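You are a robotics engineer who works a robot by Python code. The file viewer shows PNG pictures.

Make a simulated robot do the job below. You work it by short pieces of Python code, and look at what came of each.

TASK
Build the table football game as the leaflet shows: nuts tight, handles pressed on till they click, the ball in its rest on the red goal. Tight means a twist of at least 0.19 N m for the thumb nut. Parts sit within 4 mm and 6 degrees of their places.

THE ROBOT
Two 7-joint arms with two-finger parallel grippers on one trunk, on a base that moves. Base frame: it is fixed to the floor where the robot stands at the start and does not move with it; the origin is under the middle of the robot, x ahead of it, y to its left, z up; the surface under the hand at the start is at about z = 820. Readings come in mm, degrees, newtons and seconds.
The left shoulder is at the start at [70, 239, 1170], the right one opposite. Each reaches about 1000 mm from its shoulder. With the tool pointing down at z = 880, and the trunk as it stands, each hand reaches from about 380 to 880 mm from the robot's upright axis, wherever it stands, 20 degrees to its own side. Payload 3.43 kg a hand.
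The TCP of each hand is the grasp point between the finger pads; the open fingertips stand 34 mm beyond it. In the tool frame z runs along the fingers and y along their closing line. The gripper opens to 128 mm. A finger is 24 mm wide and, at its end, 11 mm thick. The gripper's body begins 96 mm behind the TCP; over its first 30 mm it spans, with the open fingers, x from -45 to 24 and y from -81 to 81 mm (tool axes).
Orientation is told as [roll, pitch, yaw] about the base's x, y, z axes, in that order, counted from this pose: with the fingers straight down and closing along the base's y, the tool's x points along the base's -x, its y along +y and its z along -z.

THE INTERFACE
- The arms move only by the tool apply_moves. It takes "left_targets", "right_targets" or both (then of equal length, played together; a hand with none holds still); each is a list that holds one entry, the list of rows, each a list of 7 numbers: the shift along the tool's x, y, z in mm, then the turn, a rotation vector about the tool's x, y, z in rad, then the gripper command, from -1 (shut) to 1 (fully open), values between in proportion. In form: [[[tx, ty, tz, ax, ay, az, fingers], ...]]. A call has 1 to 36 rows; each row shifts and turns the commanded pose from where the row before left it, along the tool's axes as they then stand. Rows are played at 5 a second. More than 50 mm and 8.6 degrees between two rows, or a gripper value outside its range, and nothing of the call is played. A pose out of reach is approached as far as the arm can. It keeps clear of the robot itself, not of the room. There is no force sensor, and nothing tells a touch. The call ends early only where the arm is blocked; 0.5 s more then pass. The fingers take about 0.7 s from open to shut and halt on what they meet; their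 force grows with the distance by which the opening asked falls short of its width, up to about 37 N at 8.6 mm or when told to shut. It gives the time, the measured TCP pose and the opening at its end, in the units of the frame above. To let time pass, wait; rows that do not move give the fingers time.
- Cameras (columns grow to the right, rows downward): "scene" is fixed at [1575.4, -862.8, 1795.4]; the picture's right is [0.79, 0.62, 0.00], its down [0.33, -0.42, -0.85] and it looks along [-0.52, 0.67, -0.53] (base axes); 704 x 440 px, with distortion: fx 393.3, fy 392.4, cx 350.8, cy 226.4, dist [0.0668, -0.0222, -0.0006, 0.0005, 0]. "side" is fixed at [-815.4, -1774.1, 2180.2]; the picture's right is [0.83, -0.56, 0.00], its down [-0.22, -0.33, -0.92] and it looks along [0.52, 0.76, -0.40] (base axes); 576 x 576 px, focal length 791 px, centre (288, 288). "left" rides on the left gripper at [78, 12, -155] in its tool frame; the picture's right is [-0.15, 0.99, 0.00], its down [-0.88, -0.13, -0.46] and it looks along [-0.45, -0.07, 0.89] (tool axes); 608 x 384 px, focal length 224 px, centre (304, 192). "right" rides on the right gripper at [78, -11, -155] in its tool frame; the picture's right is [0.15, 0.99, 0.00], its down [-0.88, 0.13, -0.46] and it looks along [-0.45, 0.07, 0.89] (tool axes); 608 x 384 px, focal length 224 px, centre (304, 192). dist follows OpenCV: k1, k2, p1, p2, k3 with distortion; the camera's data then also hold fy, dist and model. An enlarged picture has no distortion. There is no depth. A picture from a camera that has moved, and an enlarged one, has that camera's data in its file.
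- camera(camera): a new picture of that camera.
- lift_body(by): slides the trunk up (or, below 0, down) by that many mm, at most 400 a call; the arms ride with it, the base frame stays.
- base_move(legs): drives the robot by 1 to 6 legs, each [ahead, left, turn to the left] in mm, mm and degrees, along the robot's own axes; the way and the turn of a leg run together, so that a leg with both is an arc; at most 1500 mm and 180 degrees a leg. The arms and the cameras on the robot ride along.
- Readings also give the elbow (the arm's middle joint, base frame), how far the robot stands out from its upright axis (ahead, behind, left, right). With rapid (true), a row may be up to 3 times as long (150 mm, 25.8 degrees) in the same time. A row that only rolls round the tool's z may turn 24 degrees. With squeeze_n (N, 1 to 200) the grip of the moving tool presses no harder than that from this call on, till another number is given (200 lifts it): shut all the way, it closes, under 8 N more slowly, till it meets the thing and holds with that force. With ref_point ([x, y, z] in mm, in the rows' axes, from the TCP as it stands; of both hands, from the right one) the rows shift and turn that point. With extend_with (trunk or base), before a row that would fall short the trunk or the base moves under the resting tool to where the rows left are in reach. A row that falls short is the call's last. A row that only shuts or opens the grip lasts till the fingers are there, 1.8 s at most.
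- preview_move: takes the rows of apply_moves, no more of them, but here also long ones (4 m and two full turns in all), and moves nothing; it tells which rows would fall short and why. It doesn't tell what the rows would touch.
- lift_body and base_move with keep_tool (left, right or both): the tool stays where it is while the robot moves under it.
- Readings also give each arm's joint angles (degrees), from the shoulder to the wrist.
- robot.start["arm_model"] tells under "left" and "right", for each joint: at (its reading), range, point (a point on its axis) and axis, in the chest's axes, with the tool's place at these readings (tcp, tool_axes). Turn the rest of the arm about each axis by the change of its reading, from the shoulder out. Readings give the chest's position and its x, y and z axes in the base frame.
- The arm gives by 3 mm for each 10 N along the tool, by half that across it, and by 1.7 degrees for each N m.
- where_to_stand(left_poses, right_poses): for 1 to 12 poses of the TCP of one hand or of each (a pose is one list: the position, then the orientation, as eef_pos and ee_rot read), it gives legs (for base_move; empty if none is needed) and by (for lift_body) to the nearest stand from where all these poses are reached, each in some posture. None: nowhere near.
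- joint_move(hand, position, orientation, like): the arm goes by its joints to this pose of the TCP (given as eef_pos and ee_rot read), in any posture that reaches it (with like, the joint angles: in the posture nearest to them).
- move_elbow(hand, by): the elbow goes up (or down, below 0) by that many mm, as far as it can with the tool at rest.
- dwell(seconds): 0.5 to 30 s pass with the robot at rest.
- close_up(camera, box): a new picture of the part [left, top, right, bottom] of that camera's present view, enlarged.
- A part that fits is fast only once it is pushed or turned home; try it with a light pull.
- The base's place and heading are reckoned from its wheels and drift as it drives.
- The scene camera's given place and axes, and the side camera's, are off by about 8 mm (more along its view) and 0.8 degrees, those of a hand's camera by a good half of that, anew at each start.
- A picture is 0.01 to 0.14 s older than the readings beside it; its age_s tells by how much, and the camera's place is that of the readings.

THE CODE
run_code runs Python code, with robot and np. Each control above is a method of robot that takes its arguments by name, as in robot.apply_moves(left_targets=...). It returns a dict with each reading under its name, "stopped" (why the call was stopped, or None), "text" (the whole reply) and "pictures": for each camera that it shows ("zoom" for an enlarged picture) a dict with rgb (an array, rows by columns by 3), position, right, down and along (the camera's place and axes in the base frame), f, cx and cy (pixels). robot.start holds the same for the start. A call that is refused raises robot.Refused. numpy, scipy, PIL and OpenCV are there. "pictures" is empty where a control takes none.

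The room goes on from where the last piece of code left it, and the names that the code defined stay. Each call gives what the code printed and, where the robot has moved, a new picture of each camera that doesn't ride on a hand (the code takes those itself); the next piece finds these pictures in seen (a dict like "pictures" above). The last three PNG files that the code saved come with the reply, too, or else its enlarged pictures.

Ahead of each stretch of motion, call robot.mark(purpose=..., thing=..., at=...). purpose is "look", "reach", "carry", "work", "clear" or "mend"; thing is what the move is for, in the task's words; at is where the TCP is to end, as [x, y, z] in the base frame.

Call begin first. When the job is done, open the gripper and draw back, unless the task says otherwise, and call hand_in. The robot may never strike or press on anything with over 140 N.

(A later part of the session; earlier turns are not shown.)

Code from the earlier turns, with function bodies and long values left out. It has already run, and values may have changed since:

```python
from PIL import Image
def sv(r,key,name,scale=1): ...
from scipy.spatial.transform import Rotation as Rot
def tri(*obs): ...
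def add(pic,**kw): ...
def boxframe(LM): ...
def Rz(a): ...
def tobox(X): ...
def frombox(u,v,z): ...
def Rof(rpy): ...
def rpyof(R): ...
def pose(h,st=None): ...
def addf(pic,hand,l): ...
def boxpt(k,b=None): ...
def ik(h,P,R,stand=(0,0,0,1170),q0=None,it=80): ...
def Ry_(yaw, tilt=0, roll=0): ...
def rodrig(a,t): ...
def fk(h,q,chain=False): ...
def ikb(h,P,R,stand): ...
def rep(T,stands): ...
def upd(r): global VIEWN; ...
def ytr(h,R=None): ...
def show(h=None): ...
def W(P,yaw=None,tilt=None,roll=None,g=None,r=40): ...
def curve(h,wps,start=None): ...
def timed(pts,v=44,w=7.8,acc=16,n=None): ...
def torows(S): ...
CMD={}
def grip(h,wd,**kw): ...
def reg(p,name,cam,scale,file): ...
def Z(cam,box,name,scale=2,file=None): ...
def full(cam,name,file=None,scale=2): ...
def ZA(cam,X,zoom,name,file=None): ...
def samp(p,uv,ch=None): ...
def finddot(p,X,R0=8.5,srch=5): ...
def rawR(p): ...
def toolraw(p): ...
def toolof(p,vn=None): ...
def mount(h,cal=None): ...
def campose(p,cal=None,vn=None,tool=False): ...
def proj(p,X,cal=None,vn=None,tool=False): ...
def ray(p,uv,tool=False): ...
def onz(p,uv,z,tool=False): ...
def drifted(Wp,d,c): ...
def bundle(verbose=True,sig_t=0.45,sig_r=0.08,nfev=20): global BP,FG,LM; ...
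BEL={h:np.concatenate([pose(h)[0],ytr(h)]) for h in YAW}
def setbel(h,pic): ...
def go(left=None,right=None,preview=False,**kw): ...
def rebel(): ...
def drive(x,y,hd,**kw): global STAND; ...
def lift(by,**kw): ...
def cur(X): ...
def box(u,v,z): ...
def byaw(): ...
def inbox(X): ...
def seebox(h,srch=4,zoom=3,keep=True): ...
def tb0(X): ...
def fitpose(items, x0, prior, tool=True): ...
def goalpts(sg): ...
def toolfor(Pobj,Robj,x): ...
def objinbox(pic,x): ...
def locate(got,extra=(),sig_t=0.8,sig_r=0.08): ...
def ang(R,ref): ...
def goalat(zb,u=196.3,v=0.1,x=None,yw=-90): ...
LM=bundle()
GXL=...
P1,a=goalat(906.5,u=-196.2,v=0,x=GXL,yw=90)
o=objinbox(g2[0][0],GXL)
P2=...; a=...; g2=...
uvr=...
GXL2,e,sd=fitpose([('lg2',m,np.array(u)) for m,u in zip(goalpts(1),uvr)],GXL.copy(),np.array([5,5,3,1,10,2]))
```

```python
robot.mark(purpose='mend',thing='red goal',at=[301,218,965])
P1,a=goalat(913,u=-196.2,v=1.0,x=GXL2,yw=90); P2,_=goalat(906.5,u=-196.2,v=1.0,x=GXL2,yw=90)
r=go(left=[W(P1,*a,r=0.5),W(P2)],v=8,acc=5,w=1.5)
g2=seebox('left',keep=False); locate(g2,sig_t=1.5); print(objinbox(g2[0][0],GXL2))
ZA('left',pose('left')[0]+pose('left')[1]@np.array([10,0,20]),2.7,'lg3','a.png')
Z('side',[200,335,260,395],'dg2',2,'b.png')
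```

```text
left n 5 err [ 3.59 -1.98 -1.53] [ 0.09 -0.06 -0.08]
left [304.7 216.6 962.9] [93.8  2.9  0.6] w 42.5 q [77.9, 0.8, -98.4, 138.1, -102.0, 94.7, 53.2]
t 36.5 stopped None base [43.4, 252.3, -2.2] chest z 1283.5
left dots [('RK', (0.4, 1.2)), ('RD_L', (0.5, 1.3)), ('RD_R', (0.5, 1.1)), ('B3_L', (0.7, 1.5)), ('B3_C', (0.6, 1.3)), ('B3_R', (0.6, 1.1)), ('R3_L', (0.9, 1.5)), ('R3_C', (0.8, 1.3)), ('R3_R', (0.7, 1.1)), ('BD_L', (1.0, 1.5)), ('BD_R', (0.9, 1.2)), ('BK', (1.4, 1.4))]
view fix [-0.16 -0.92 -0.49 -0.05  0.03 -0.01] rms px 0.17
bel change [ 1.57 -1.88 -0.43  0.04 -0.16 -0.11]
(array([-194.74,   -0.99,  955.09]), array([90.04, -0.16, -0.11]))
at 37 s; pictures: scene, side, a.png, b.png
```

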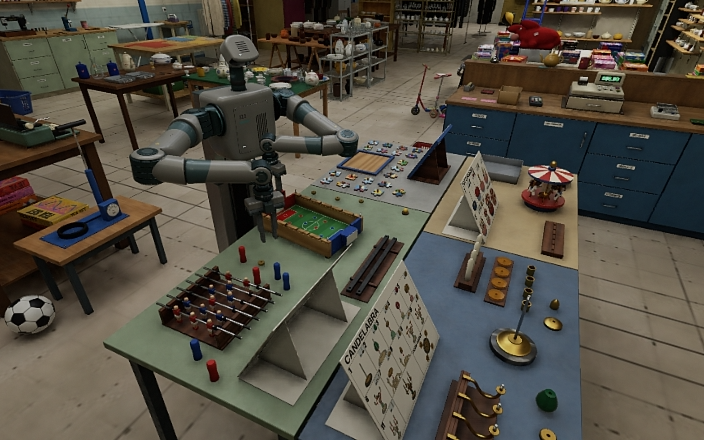

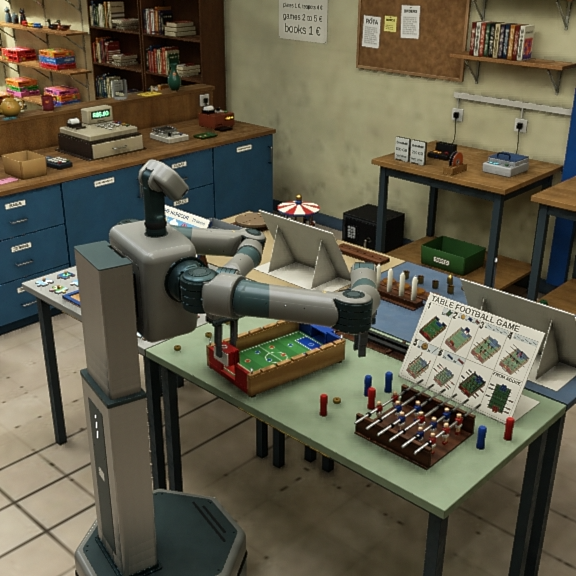

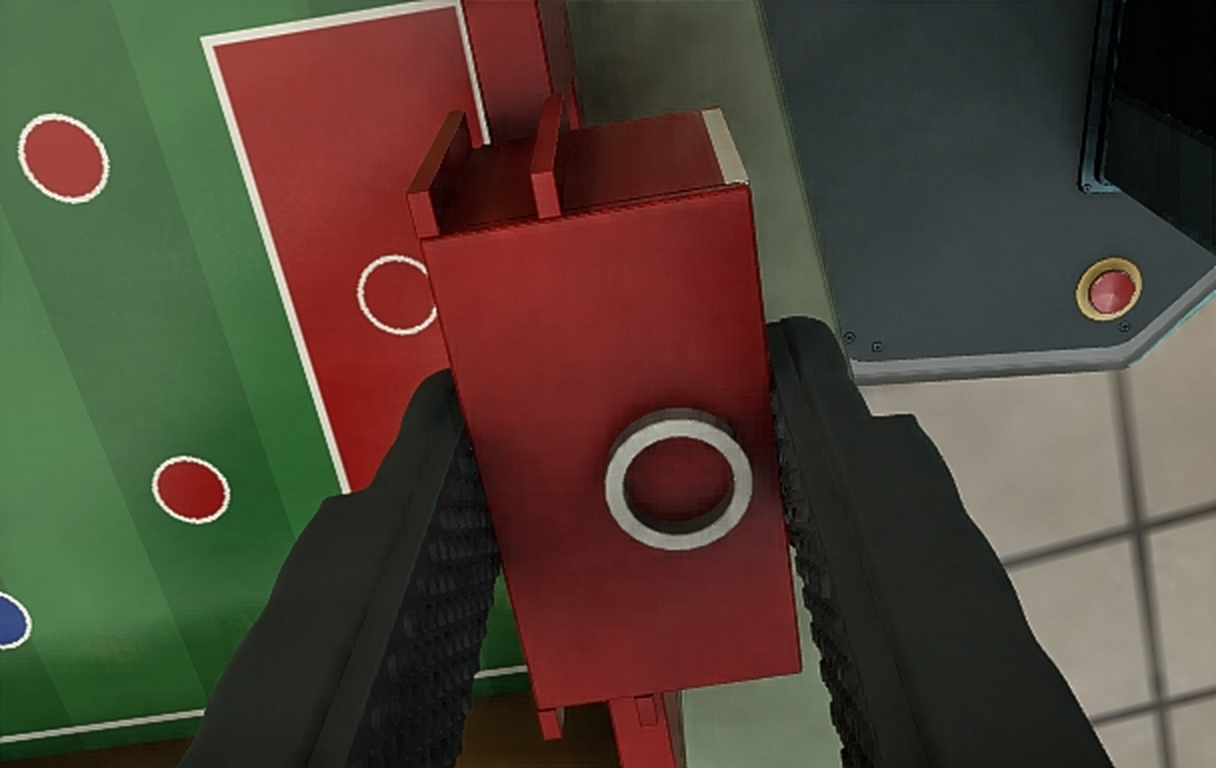

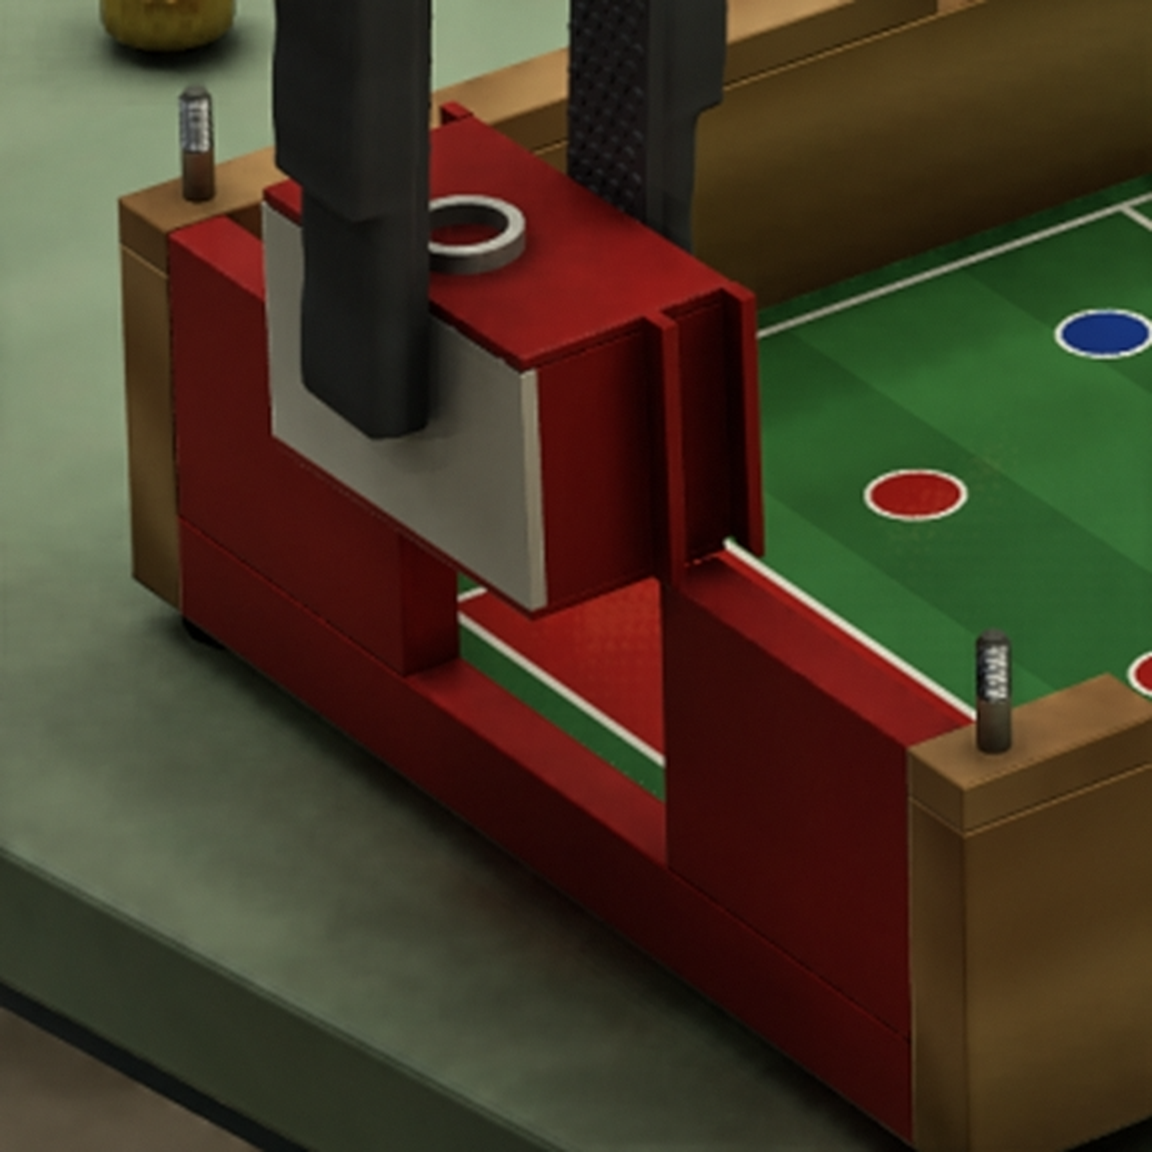

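```python
P2,a=goalat(905.8,u=-196.2,v=0,x=GXL2,yw=90)
r=go(left=[W(P2,*a)],v=3,acc=3,hold=1)
g2=seebox('left',keep=False); locate(g2,sig_t=1.5); print(objinbox(g2[0][0],GXL2))
```

```text
left n 3 err [ 0.43 -0.78 -0.83] [-0.01 -0.26 -0.18]
left [301.6 216.8 962.9] [93.7  2.7  0.5] w 42.5 q [77.8, 0.7, -98.5, 138.3, -102.3, 94.7, 53.5]
t 37.4 stopped None base [43.4, 252.3, -2.2] chest z 1283.6
left dots [('RK', (-0.2, 1.0)), ('RD_L', (-0.2, 1.0)), ('RD_R', (-0.3, 0.9)), ('B3_L', (-0.1, 1.0)), ('B3_C', (-0.2, 0.9)), ('B3_R', (-0.3, 0.8)), ('R3_L', (-0.1, 1.0)), ('R3_C', (-0.2, 0.9)), ('R3_R', (-0.3, 0.8)), ('BD_L', (-0.1, 0.9)), ('BD_R', (-0.2, 0.8)), ('BK', (0.1, 0.9))]
view fix [ 0.35 -0.82 -0.16 -0.04  0.    0.02] rms px 0.16
bel change [ 0.16 -1.05 -0.32 -0.03 -0.34 -0.18]
(array([-196.08,   -1.12,  954.52]), array([89.97, -0.34, -0.18]))
at 37 s; pictures: scene, side, 155_zoom.png, 156_zoom.png, 157_zoom.png
```

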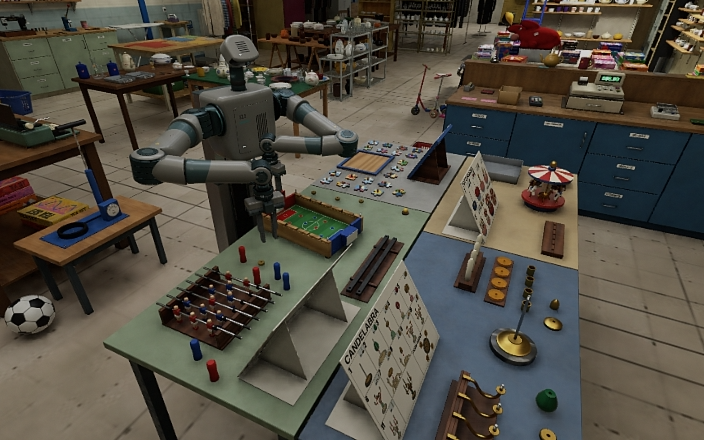

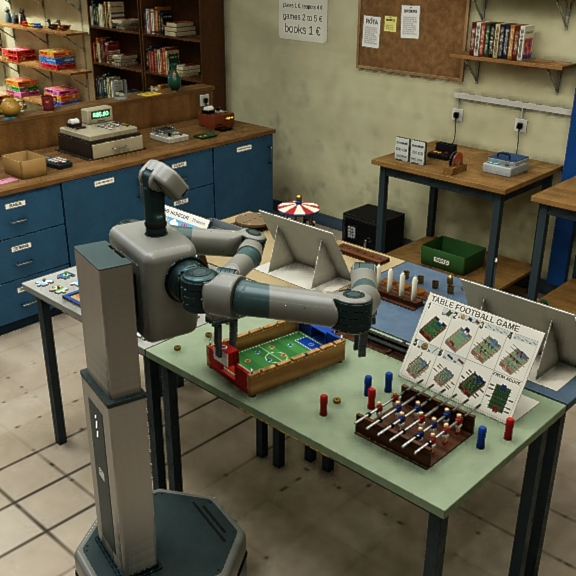

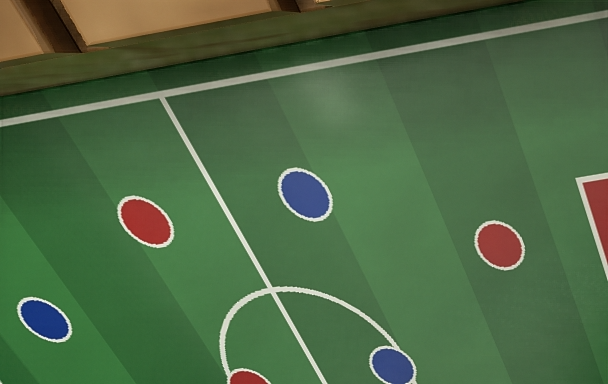

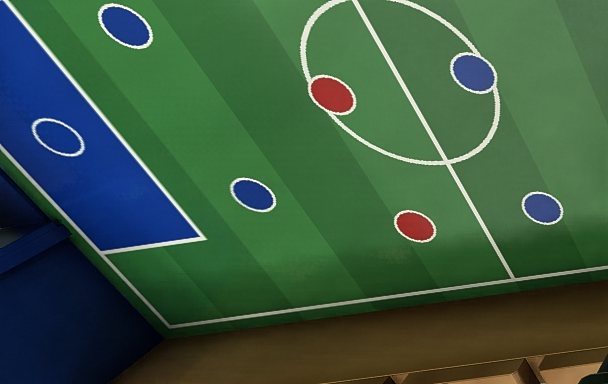

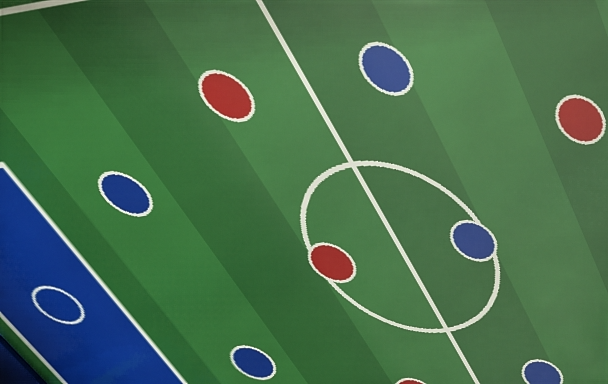

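```python
def blank():
    Image.new('RGB',(8,8)).save('z.png')
def nudge(h,d,da=(0,0,0),**kw):
    b=BEL[h]; kw.setdefault('v',4); kw.setdefault('acc',4); kw.setdefault('quiet',True)
    return go(**{h:[W(b[:3]+np.array(d,float),*(b[3:6]+da))]},**kw)
def boxdir(du,dv,dz=0): return Rz(np.radians(byaw()))@np.array([du,dv,dz],float)
def ptinbox(h,q):
    return inbox(BEL[h][:3]+Ry_(*BEL[h][3:6])@np.array(q,float))
qb=GXL2[:3]+Rot.from_rotvec(np.radians(GXL2[3:])).as_matrix()@[0,0,49.]
b=ptinbox('left',qb); print(b)
nudge('left',boxdir(-196.2-b[0],0-b[1],-0.3))
g2=seebox('left',keep=False); locate(g2,sig_t=1.5); print(ptinbox('left',qb),objinbox(g2[0][0],GXL2)); show('left')
ZA('left',box(-196,-40,905),5,'lg4','a.png')
```

```text
[-195.93   -1.41  905.52]
left dots [('RK', (0.1, 0.9)), ('RD_L', (0.2, 1.0)), ('RD_R', (0.1, 0.8)), ('B3_L', (0.3, 1.0)), ('B3_C', (0.2, 0.8)), ('B3_R', (0.1, 0.7)), ('R3_L', (0.3, 0.9)), ('R3_C', (0.2, 0.8)), ('R3_R', (0.1, 0.7)), ('BD_L', (0.3, 0.8)), ('BD_R', (0.1, 0.7)), ('BK', (0.4, 0.7))]
view fix [-0.04 -0.76 -0.3  -0.05 -0.02  0.04] rms px 0.17
bel change [-0.21 -0.33  0.3   0.03 -0.06 -0.02]
[-196.41   -0.37  905.52] (array([-196.58,   -0.03,  954.52]), array([90. , -0.4, -0.2]))
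left [301.7 217.  962.9] [93.7  2.6  0.5] w 42.5 q [77.7, 0.8, -98.6, 138.6, -102.5, 94.8, 53.8]
t 38.0 stopped None base [43.4, 252.3, -2.2] chest z 1283.6
at 38 s; pictures: scene, side, a.png
```

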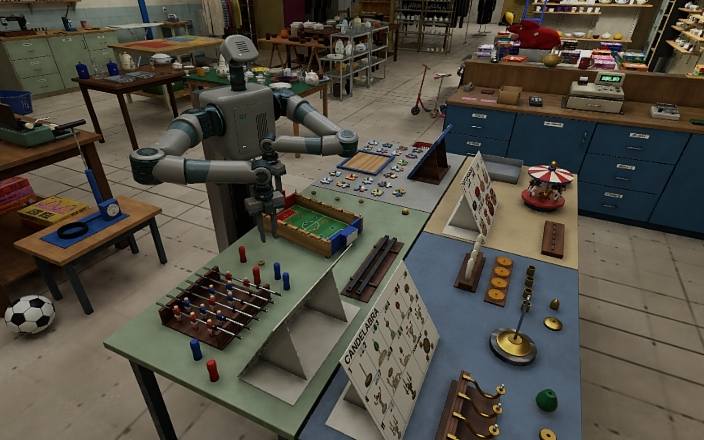

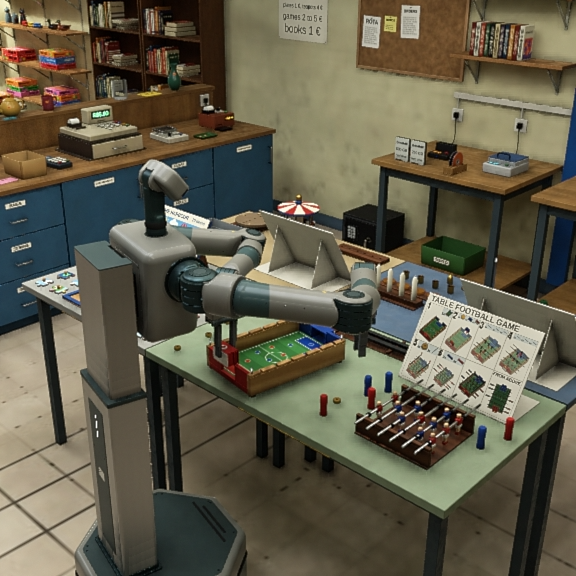

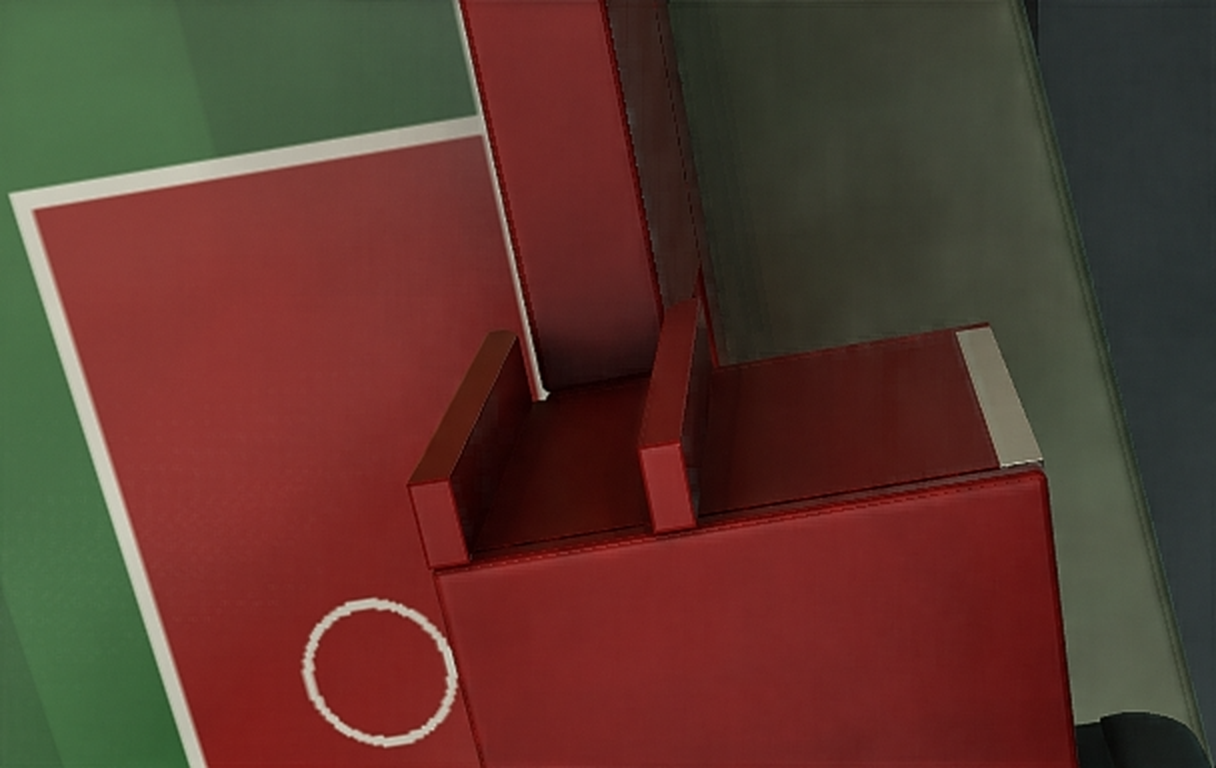

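```python
robot.mark(purpose='work',thing='red goal',at=[302,218,906])
b=BEL['left']; d=boxdir(0.1,0.7,0)
r=go(left=[W(b[:3]+d+[0,0,-0.5],r=0.3),W(b[:3]+d+[0,0,-5.5])],v=2.5,acc=3,quiet=True); keep=BEL['left'].copy()
g2=seebox('left',keep=False); locate(g2,sig_t=1.5); o=ptinbox('left',qb); print(o)
if o[2]<901.8:
    r=nudge('left',[0,0,846-o[2]],v=14,acc=6); keep=BEL['left'].copy()
    g2=seebox('left',keep=False); locate(g2,sig_t=1.5); print(ptinbox('left',qb),objinbox(g2[0][0],GXL2))
BEL['left']=keep
ZA('left',pose('left')[0]+pose('left')[1]@np.array([10,0,20]),2.7,'lg5','a.png')
Z('side',[200,335,260,395],'dg3',2,'b.png')
```

```text
left dots [('RK', (0.0, 0.3)), ('RD_L', (-0.0, 0.4)), ('RD_R', (0.0, 0.4)), ('B3_L', (-0.0, 0.5)), ('B3_C', (-0.0, 0.4)), ('B3_R', (-0.0, 0.4)), ('R3_L', (-0.0, 0.5)), ('R3_C', (-0.0, 0.5)), ('R3_R', (-0.0, 0.5)), ('BD_L', (0.0, 0.5)), ('BD_R', (0.0, 0.5)), ('BK', (0.2, 0.6))]
view fix [ 0.04 -0.31  0.16 -0.02  0.03 -0.03] rms px 0.16
bel change [-0.53  0.08  0.19 -0.06  0.4   0.01]
[-196.85    0.83  900.21]
left dots [('RK', (-0.4, 0.9)), ('RD_L', (-0.2, 0.9)), ('RD_R', (-0.4, 0.7)), ('B3_L', (-0.0, 1.0)), ('B3_C', (-0.3, 0.7)), ('B3_R', (-0.5, 0.6)), ('R3_L', (0.1, 0.9)), ('R3_C', (-0.2, 0.6)), ('R3_R', (-0.5, 0.5)), ('BD_L', (-0.0, 0.6))]
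view fix [ 0.48 -0.69 -0.38 -0.11 -0.04  0.07] rms px 0.14
bel change [ 0.43 -0.43  3.02 -0.05  0.17  0.11]
[-196.56    0.53  849.  ] (array([-196.63,    0.39,  898.  ]), array([89.89,  0.17, -0.08]))
at 41 s; pictures: scene, side, a.png, b.png
```

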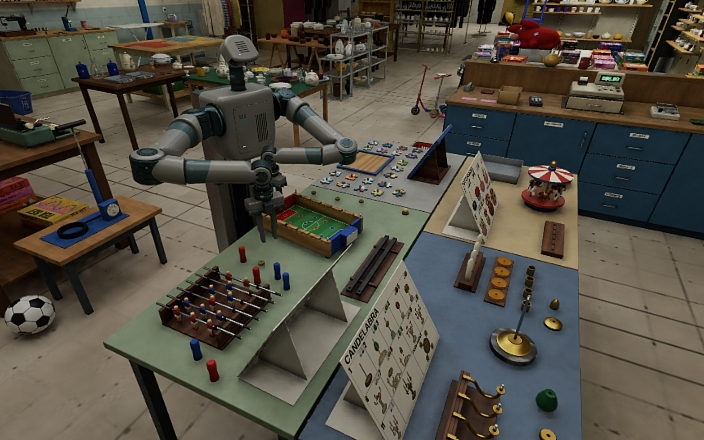

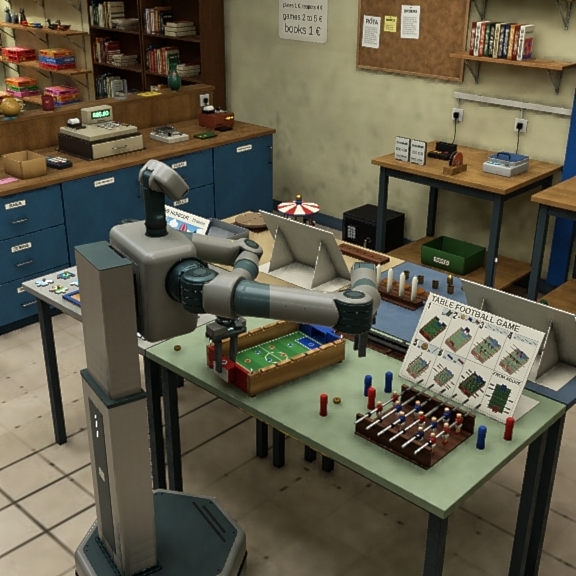

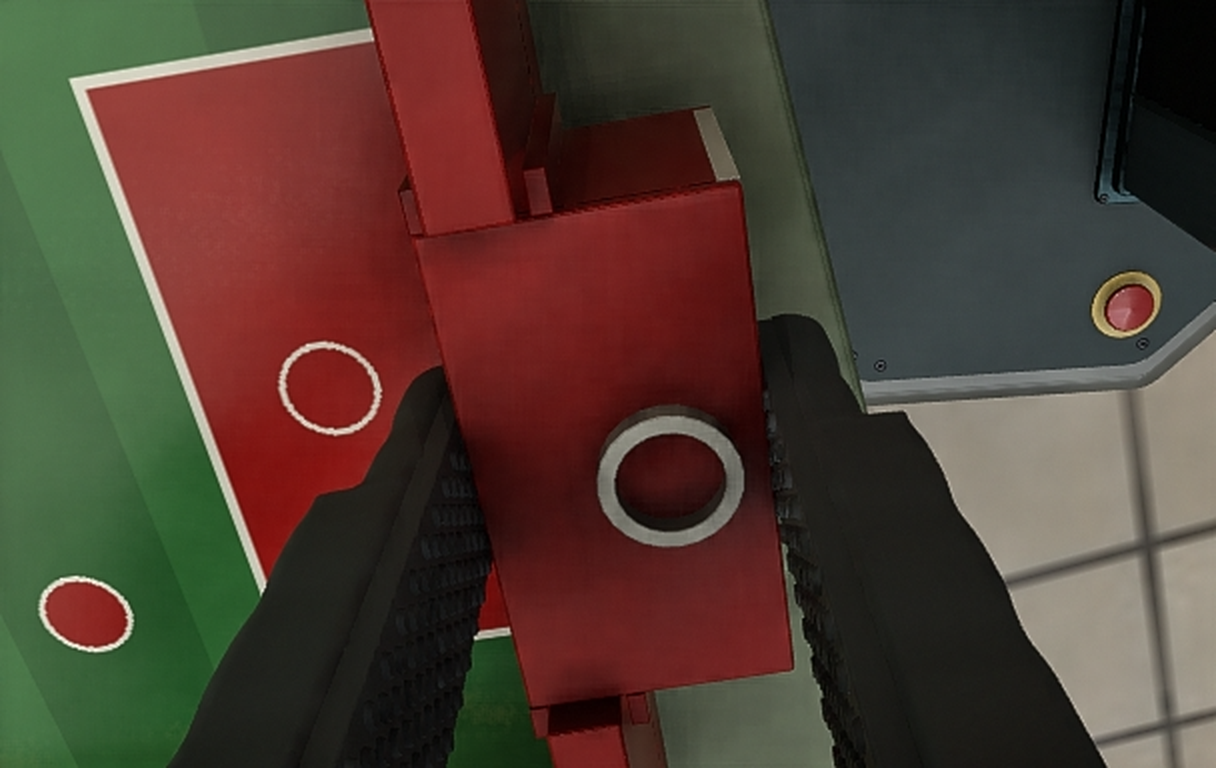

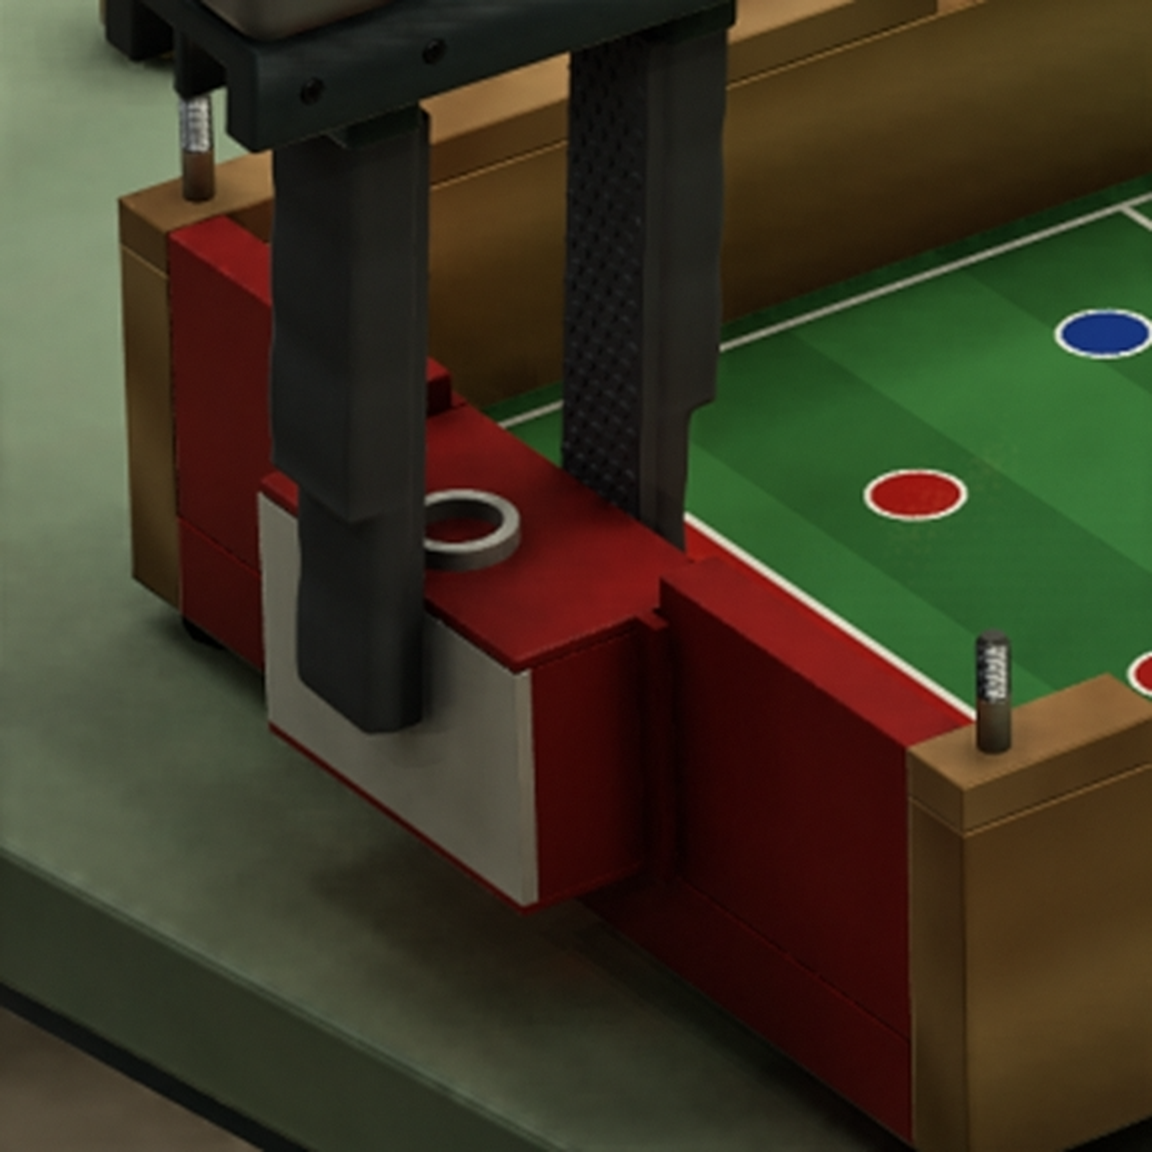

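```python
RING=inbox(onz('lg5',(671,480),902.4)); print(RING)
robot.mark(purpose='clear',thing='red goal',at=[330,240,990])
r=grip('left',62)
B=cur(LM['ball']); p0=BEL['left'][:3]
robot.mark(purpose='reach',thing='ball',at=(B+[0,0,29]).tolist())
r=go(left=[W(p0+[0,0,85],r=40),W(B+[0,0,150],80,0,0,g=44,r=80),W(B+[0,0,62])])
ZA('left',B,3.5,'lh1','a.png')
```

```text
[-215.63   -0.23  902.4 ]
left [300.4 220.7 902.9] [93.5  3.3  0.6] w 62.7 q [72.3, 2.2, -105.8, 135.2, -111.2, 93.1, 50.6]
t 41.6 stopped None base [43.4, 252.6, -2.2] chest z 1284.4
left n 21 err [-1.51 -0.87 -0.15] [-0.1  0.1  0.3]
left [761.7 648.9 898.8] [79.9  0.1  0.3] w 44.7 q [79.3, 44.5, -94.5, 67.3, -92.7, 76.0, -75.0]
t 47.1 stopped None base [43.4, 252.3, -2.2] chest z 1283.4
at 47 s; pictures: scene, side, a.png
```

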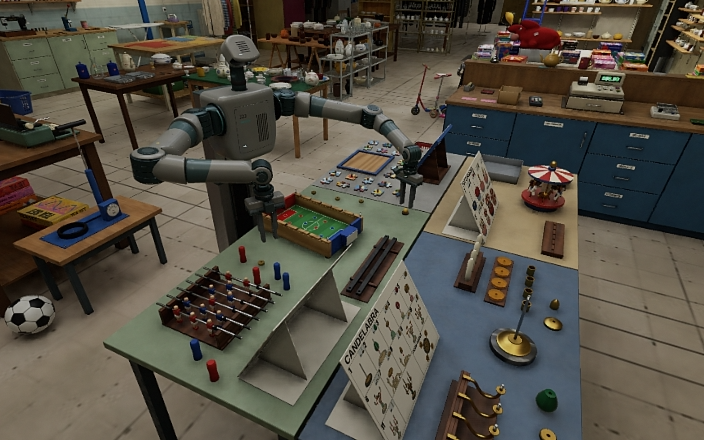

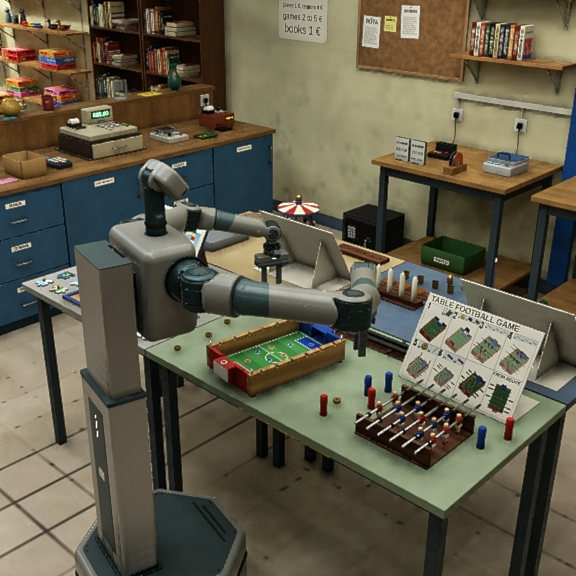

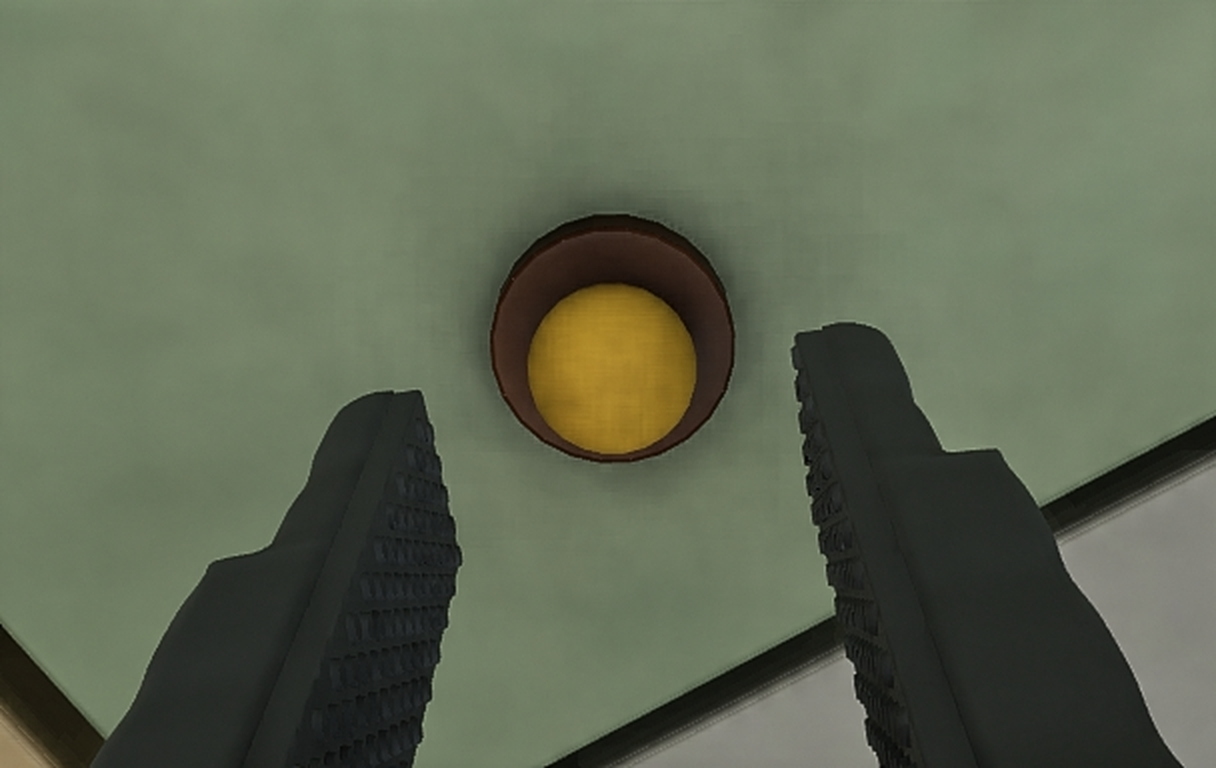

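```python
Bm=onz('lh1',(612,368),B[2]); print(Bm,B,toolof('lh1')[0]); setbel('left','lh1')
r=go(left=[W(Bm+[0,0,28.5])],v=16,acc=8)
r=grip('left',0,squeeze_n=15)
ZA('left',Bm,3.5,'lh2','a.png')
```

```text
[762.01 647.92 836.95] [763.21 649.77 836.95] [761.22 649.54 898.86]
left n 5 err [ 0.39  0.98 -1.05] [-0.12  0.02 -0.  ]
left [762.4 648.9 864.4] [79.8  0.1  0.3] w 44.7 q [76.4, 43.1, -94.6, 64.5, -93.3, 73.2, -76.2]
t 48.4 stopped None base [43.4, 252.3, -2.2] chest z 1283.4
left [763.1 649.3 863.9] [80.  -0.   0.4] w 22.4 q [76.3, 42.9, -94.6, 63.8, -93.1, 73.4, -76.6]
t 50.0 stopped None base [43.4, 252.3, -2.2] chest z 1283.4
at 50 s; pictures: scene, side, a.png
```

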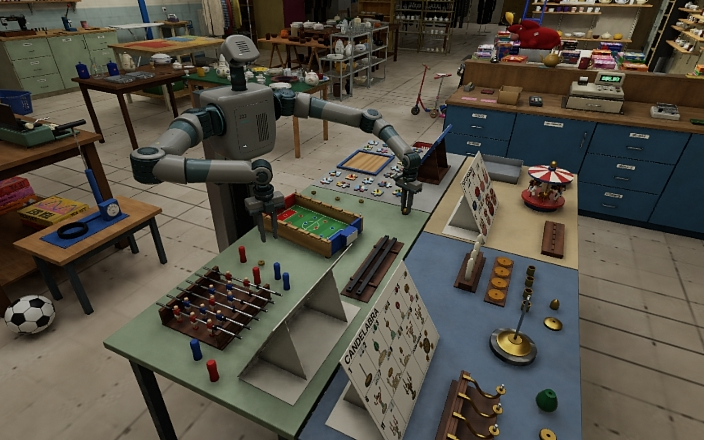

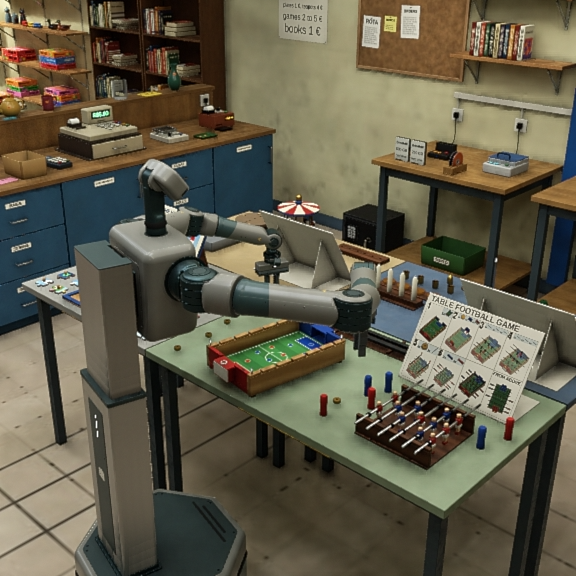

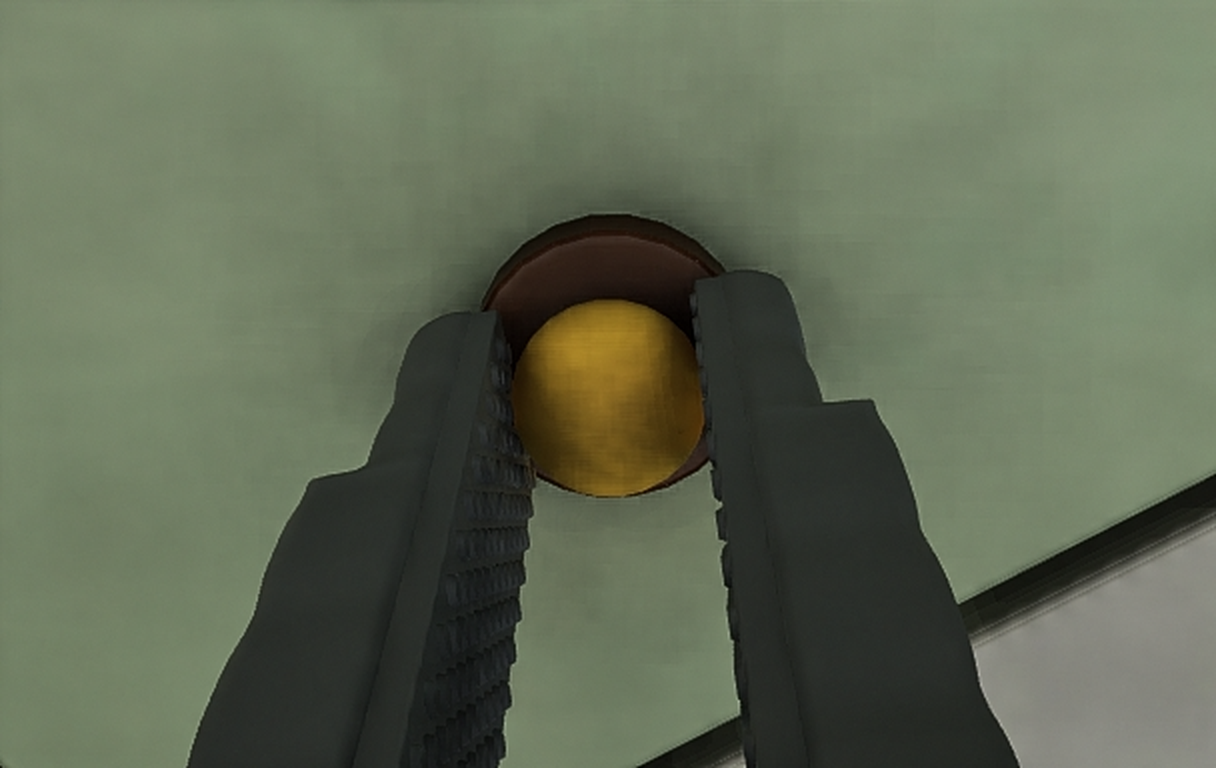

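```python
qb=onz('lh2',(610,398),toolof('lh2')[0][2]-B[2],True); print(qb)
yb=byaw()+90; Rb=Ry_(yb)
T=box(RING[0],RING[1],911.8)-Rb@qb
robot.mark(purpose='carry',thing='ball',at=T.tolist())
p0=BEL['left'][:3]
r=go(left=[W(p0+[0,0,125],r=90),W(T+[0,0,50],yb,0,0,r=25),W(T+[0,0,8])])
g2=seebox('left',keep=False); locate(g2,sig_t=1.5); print(ptinbox('left',qb))
ZA('left',box(RING[0],RING[1],905),4,'li1','a.png')
Z('side',[205,345,245,385],'di1',2,'b.png')
```

```text
[ 0.62 -0.08 27.77]
left n 21 err [ 1.72 -1.11 -2.97] [-0.02  0.1  -0.2 ]
left [295.4 217.1 944.6] [93.6  0.1 -0.2] w 22.4 q [75.5, 1.6, -100.9, 140.0, -108.1, 94.2, 54.4]
t 55.3 stopped None base [43.4, 252.3, -2.2] chest z 1282.3
left dots [('RK', (0.4, 0.5)), ('RD_L', (0.6, 0.8)), ('RD_R', (0.5, 0.5)), ('B3_L', (0.9, 1.0)), ('B3_C', (0.8, 0.7)), ('B3_R', (0.7, 0.4)), ('R3_L', (1.2, 1.1)), ('R3_C', (1.1, 0.7)), ('R3_R', (0.9, 0.4)), ('BD_L', (1.5, 1.0)), ('BD_R', (1.3, 0.6)), ('BK', (2.0, 0.8))]
view fix [-0.04 -0.22 -0.53 -0.09  0.08 -0.  ] rms px 0.22
bel change [ 1.66 -0.58 -2.21 -0.01 -0.05 -0.08]
[-213.97   -0.93  917.59]
at 55 s; pictures: scene, side, a.png, b.png
```

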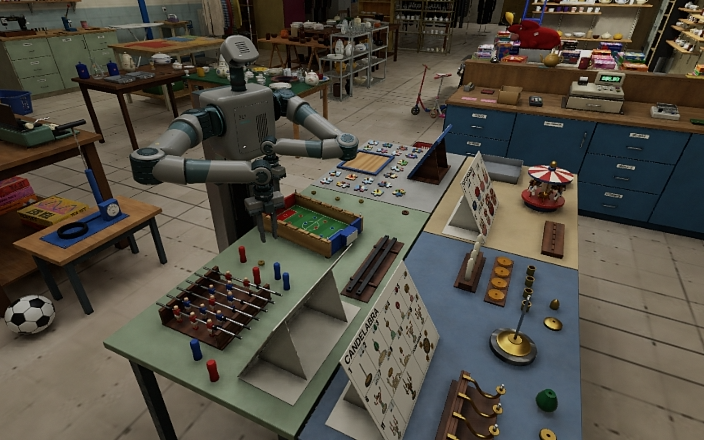

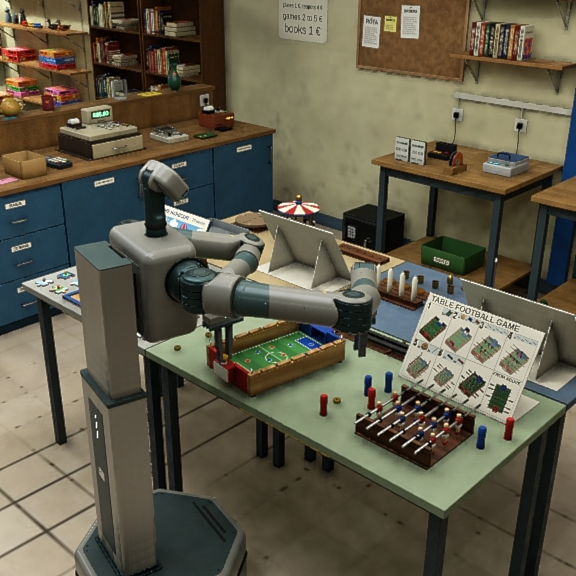

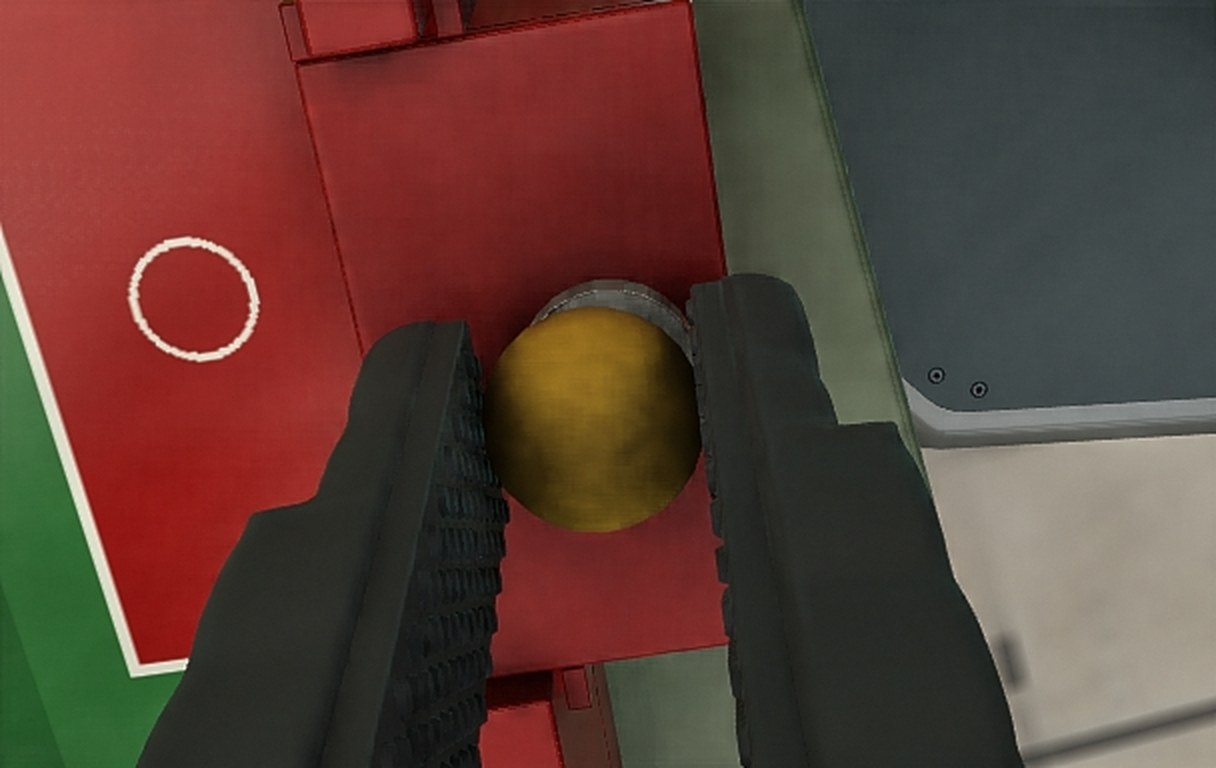

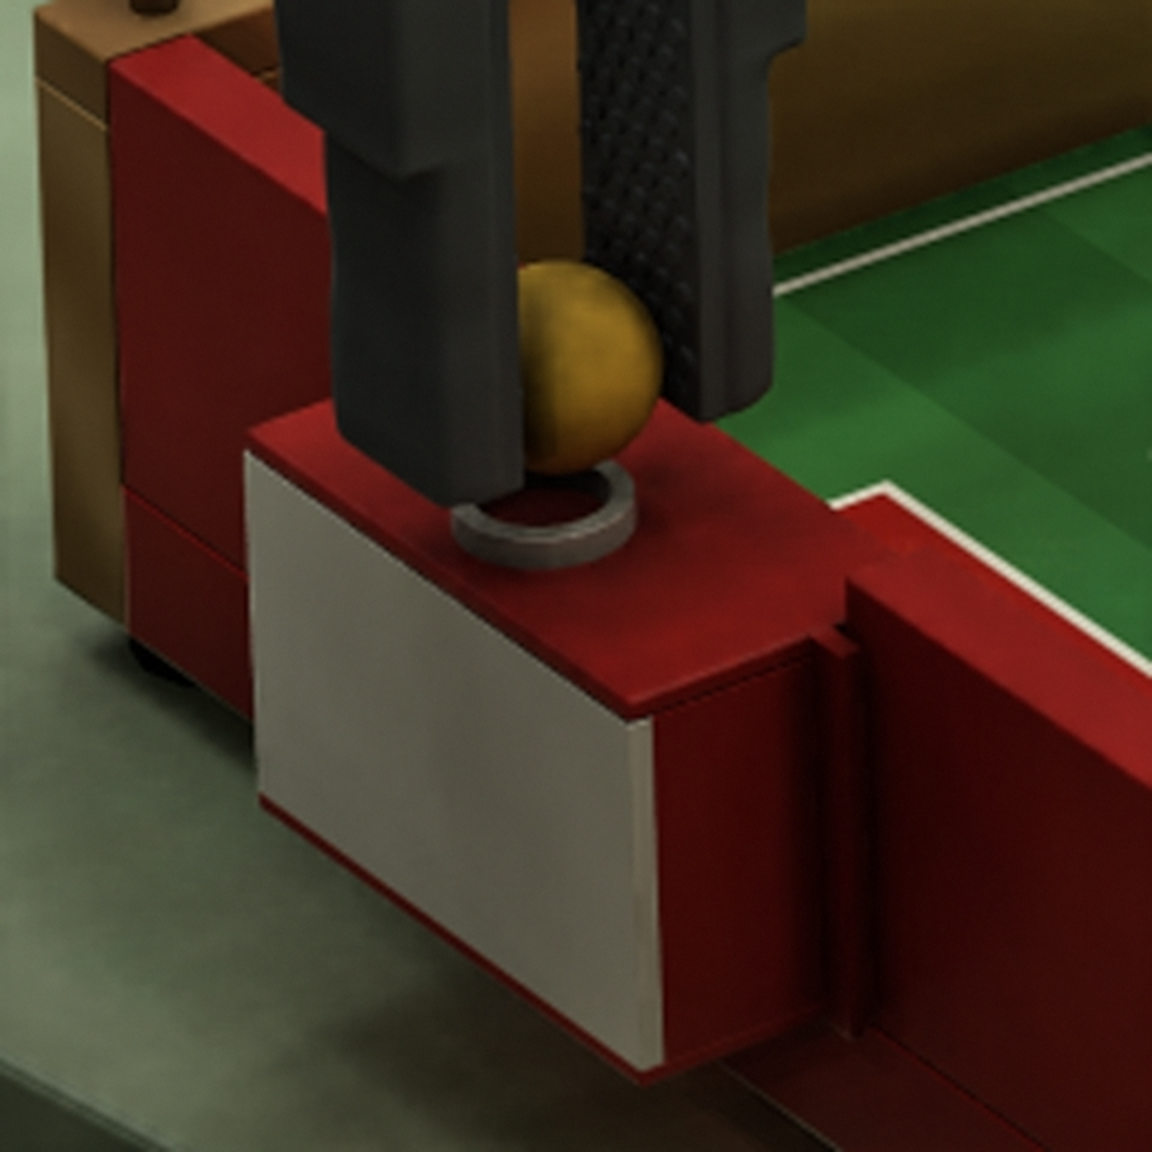

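```python
b=ptinbox('left',qb)
r=nudge('left',boxdir(RING[0]-b[0],RING[1]-b[1],911.7-b[2]),v=4,acc=3); show('left')
r=grip('left',38)
robot.mark(purpose='clear',thing='ball',at=[520,680,1080])
p0=BEL['left'][:3]
r=go(left=[W(p0+[0,0,60],r=35),W((520,680,1080),100,0,0)],squeeze_n=200)
Z('side',[205,345,245,385],'di2',2,'b.png')
TB={'rod5':('right',(645,-447,905),Ry_(12.5)),'rod5hi':('right',(645,-447,990),Ry_(12.5)),'rod0':('right',(600,-241,905),Ry_(12.5)),'rod4':('right',(636,-406,905),Ry_(-167.5)),'redK':('right',box(-155,0,925),Ry_(-86.3)),'blueK':('right',box(155,0,925),Ry_(-86.3)),
'rail2':('left',(912,201,872),Ry_(103)),'railL':('left',box(0,121,940),Ry_(3.7)),'railL2':('left',box(0,121,940),Ry_(183.7)),'railR':('left',box(0,-121,940),Ry_(3.7))}
rep(TB,[(130,20,0,1280),(140,0,-3,1250),(150,-10,0,1250),(130,0,-8,1250),(160,30,0,1250)])
```

```text
left [293.9 218.5 939.3] [93.6  0.1 -0.2] w 22.4 q [74.9, 1.7, -101.7, 140.0, -109.1, 94.1, 54.3]
t 56.2 stopped None base [43.4, 252.3, -2.2] chest z 1282.3
left [293.6 218.5 938.9] [93.6  0.2 -0.1] w 37.5 q [74.8, 1.7, -101.7, 140.0, -109.1, 94.1, 54.4]
t 57.1 stopped None base [43.4, 252.3, -2.2] chest z 1282.3
left n 16 err [-213.  -438.9  -78.8] [-6.4  0.2 -0.1]
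left [ 307.   241.1 1001.2] [93.6  0.2 -0.1] w 37.5 q [81.4, 4.8, -93.5, 144.2, -98.6, 94.6, 54.6]
t 58.4 stopped None base [43.4, 252.3, -2.2] chest z 1284.1
(130, 20, 0, 1280) rod5 m16 j2 71 j4 107 j7 -156 | rod5hi m16 j2 73 j4 110 j7 -156 | rod0 m19 j2 54 j4 125 j7 -119 | rod4 m33 j2 69 j4 111 j7 31 | redK m1 j2 -22 j4 113 j7 43 | blueK m9 j2 -14 j4 71 j7 -8 | rail2 m38 j2 15 j4 46 j7 -46 | railL m3 j2 72 j4 141 j7 -105 | railL2 m3 j2 72 j4 141 j7 74 | railR m9 j2 29 j4 135 j7 -68
(140, 0, -3, 1250) rod5 m20 j2 67 j4 110 j7 -152 | rod5hi m20 j2 69 j4 112 j7 -152 | rod0 m18 j2 48 j4 126 j7 -116 | rod4 m30 j2 65 j4 114 j7 35 | redK X46 | blueK m3 j2 -20 j4 67 j7 -9 | rail2 m37 j2 26 j4 58 j7 -41 | railL X11 | railL2 X11 | railR m2 j2 35 j4 142 j7 -65
(150, -10, 0, 1250) rod5 m23 j2 72 j4 114 j7 -149 | rod5hi m22 j2 74 j4 116 j7 -150 | rod0 m14 j2 51 j4 130 j7 -112 | rod4 m25 j2 69 j4 119 j7 38 | redK X44 | blueK m6 j2 -17 j4 70 j7 -5 | rail2 m37 j2 23 j4 58 j7 -42 | railL X6 | railL2 X5 | railR m2 j2 33 j4 142 j7 -66
(130, 0, -8, 1250) rod5 m18 j2 58 j4 104 j7 -154 | rod5hi m18 j2 60 j4 106 j7 -154 | rod0 m24 j2 41 j4 120 j7 -119 | rod4 m35 j2 56 j4 109 j7 33 | redK X72 | blueK X57 | rail2 m38 j2 33 j4 62 j7 -39 | railL X19 | railL2 X19 | railR X6
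(160, 30, 0, 1250) rod5 m16 j2 76 j4 112 j7 -156 | rod5hi m16 j2 78 j4 114 j7 -156 | rod0 m13 j2 58 j4 131 j7 -117 | rod4 m27 j2 74 j4 117 j7 32 | redK X19 | blueK m11 j2 -12 j4 80 j7 -1 | rail2 m37 j2 21 j4 60 j7 -37 | railL X34 | railL2 X34 | railR m4 j2 25 j4 140 j7 -60
at 58 s; pictures: scene, side, b.png
```

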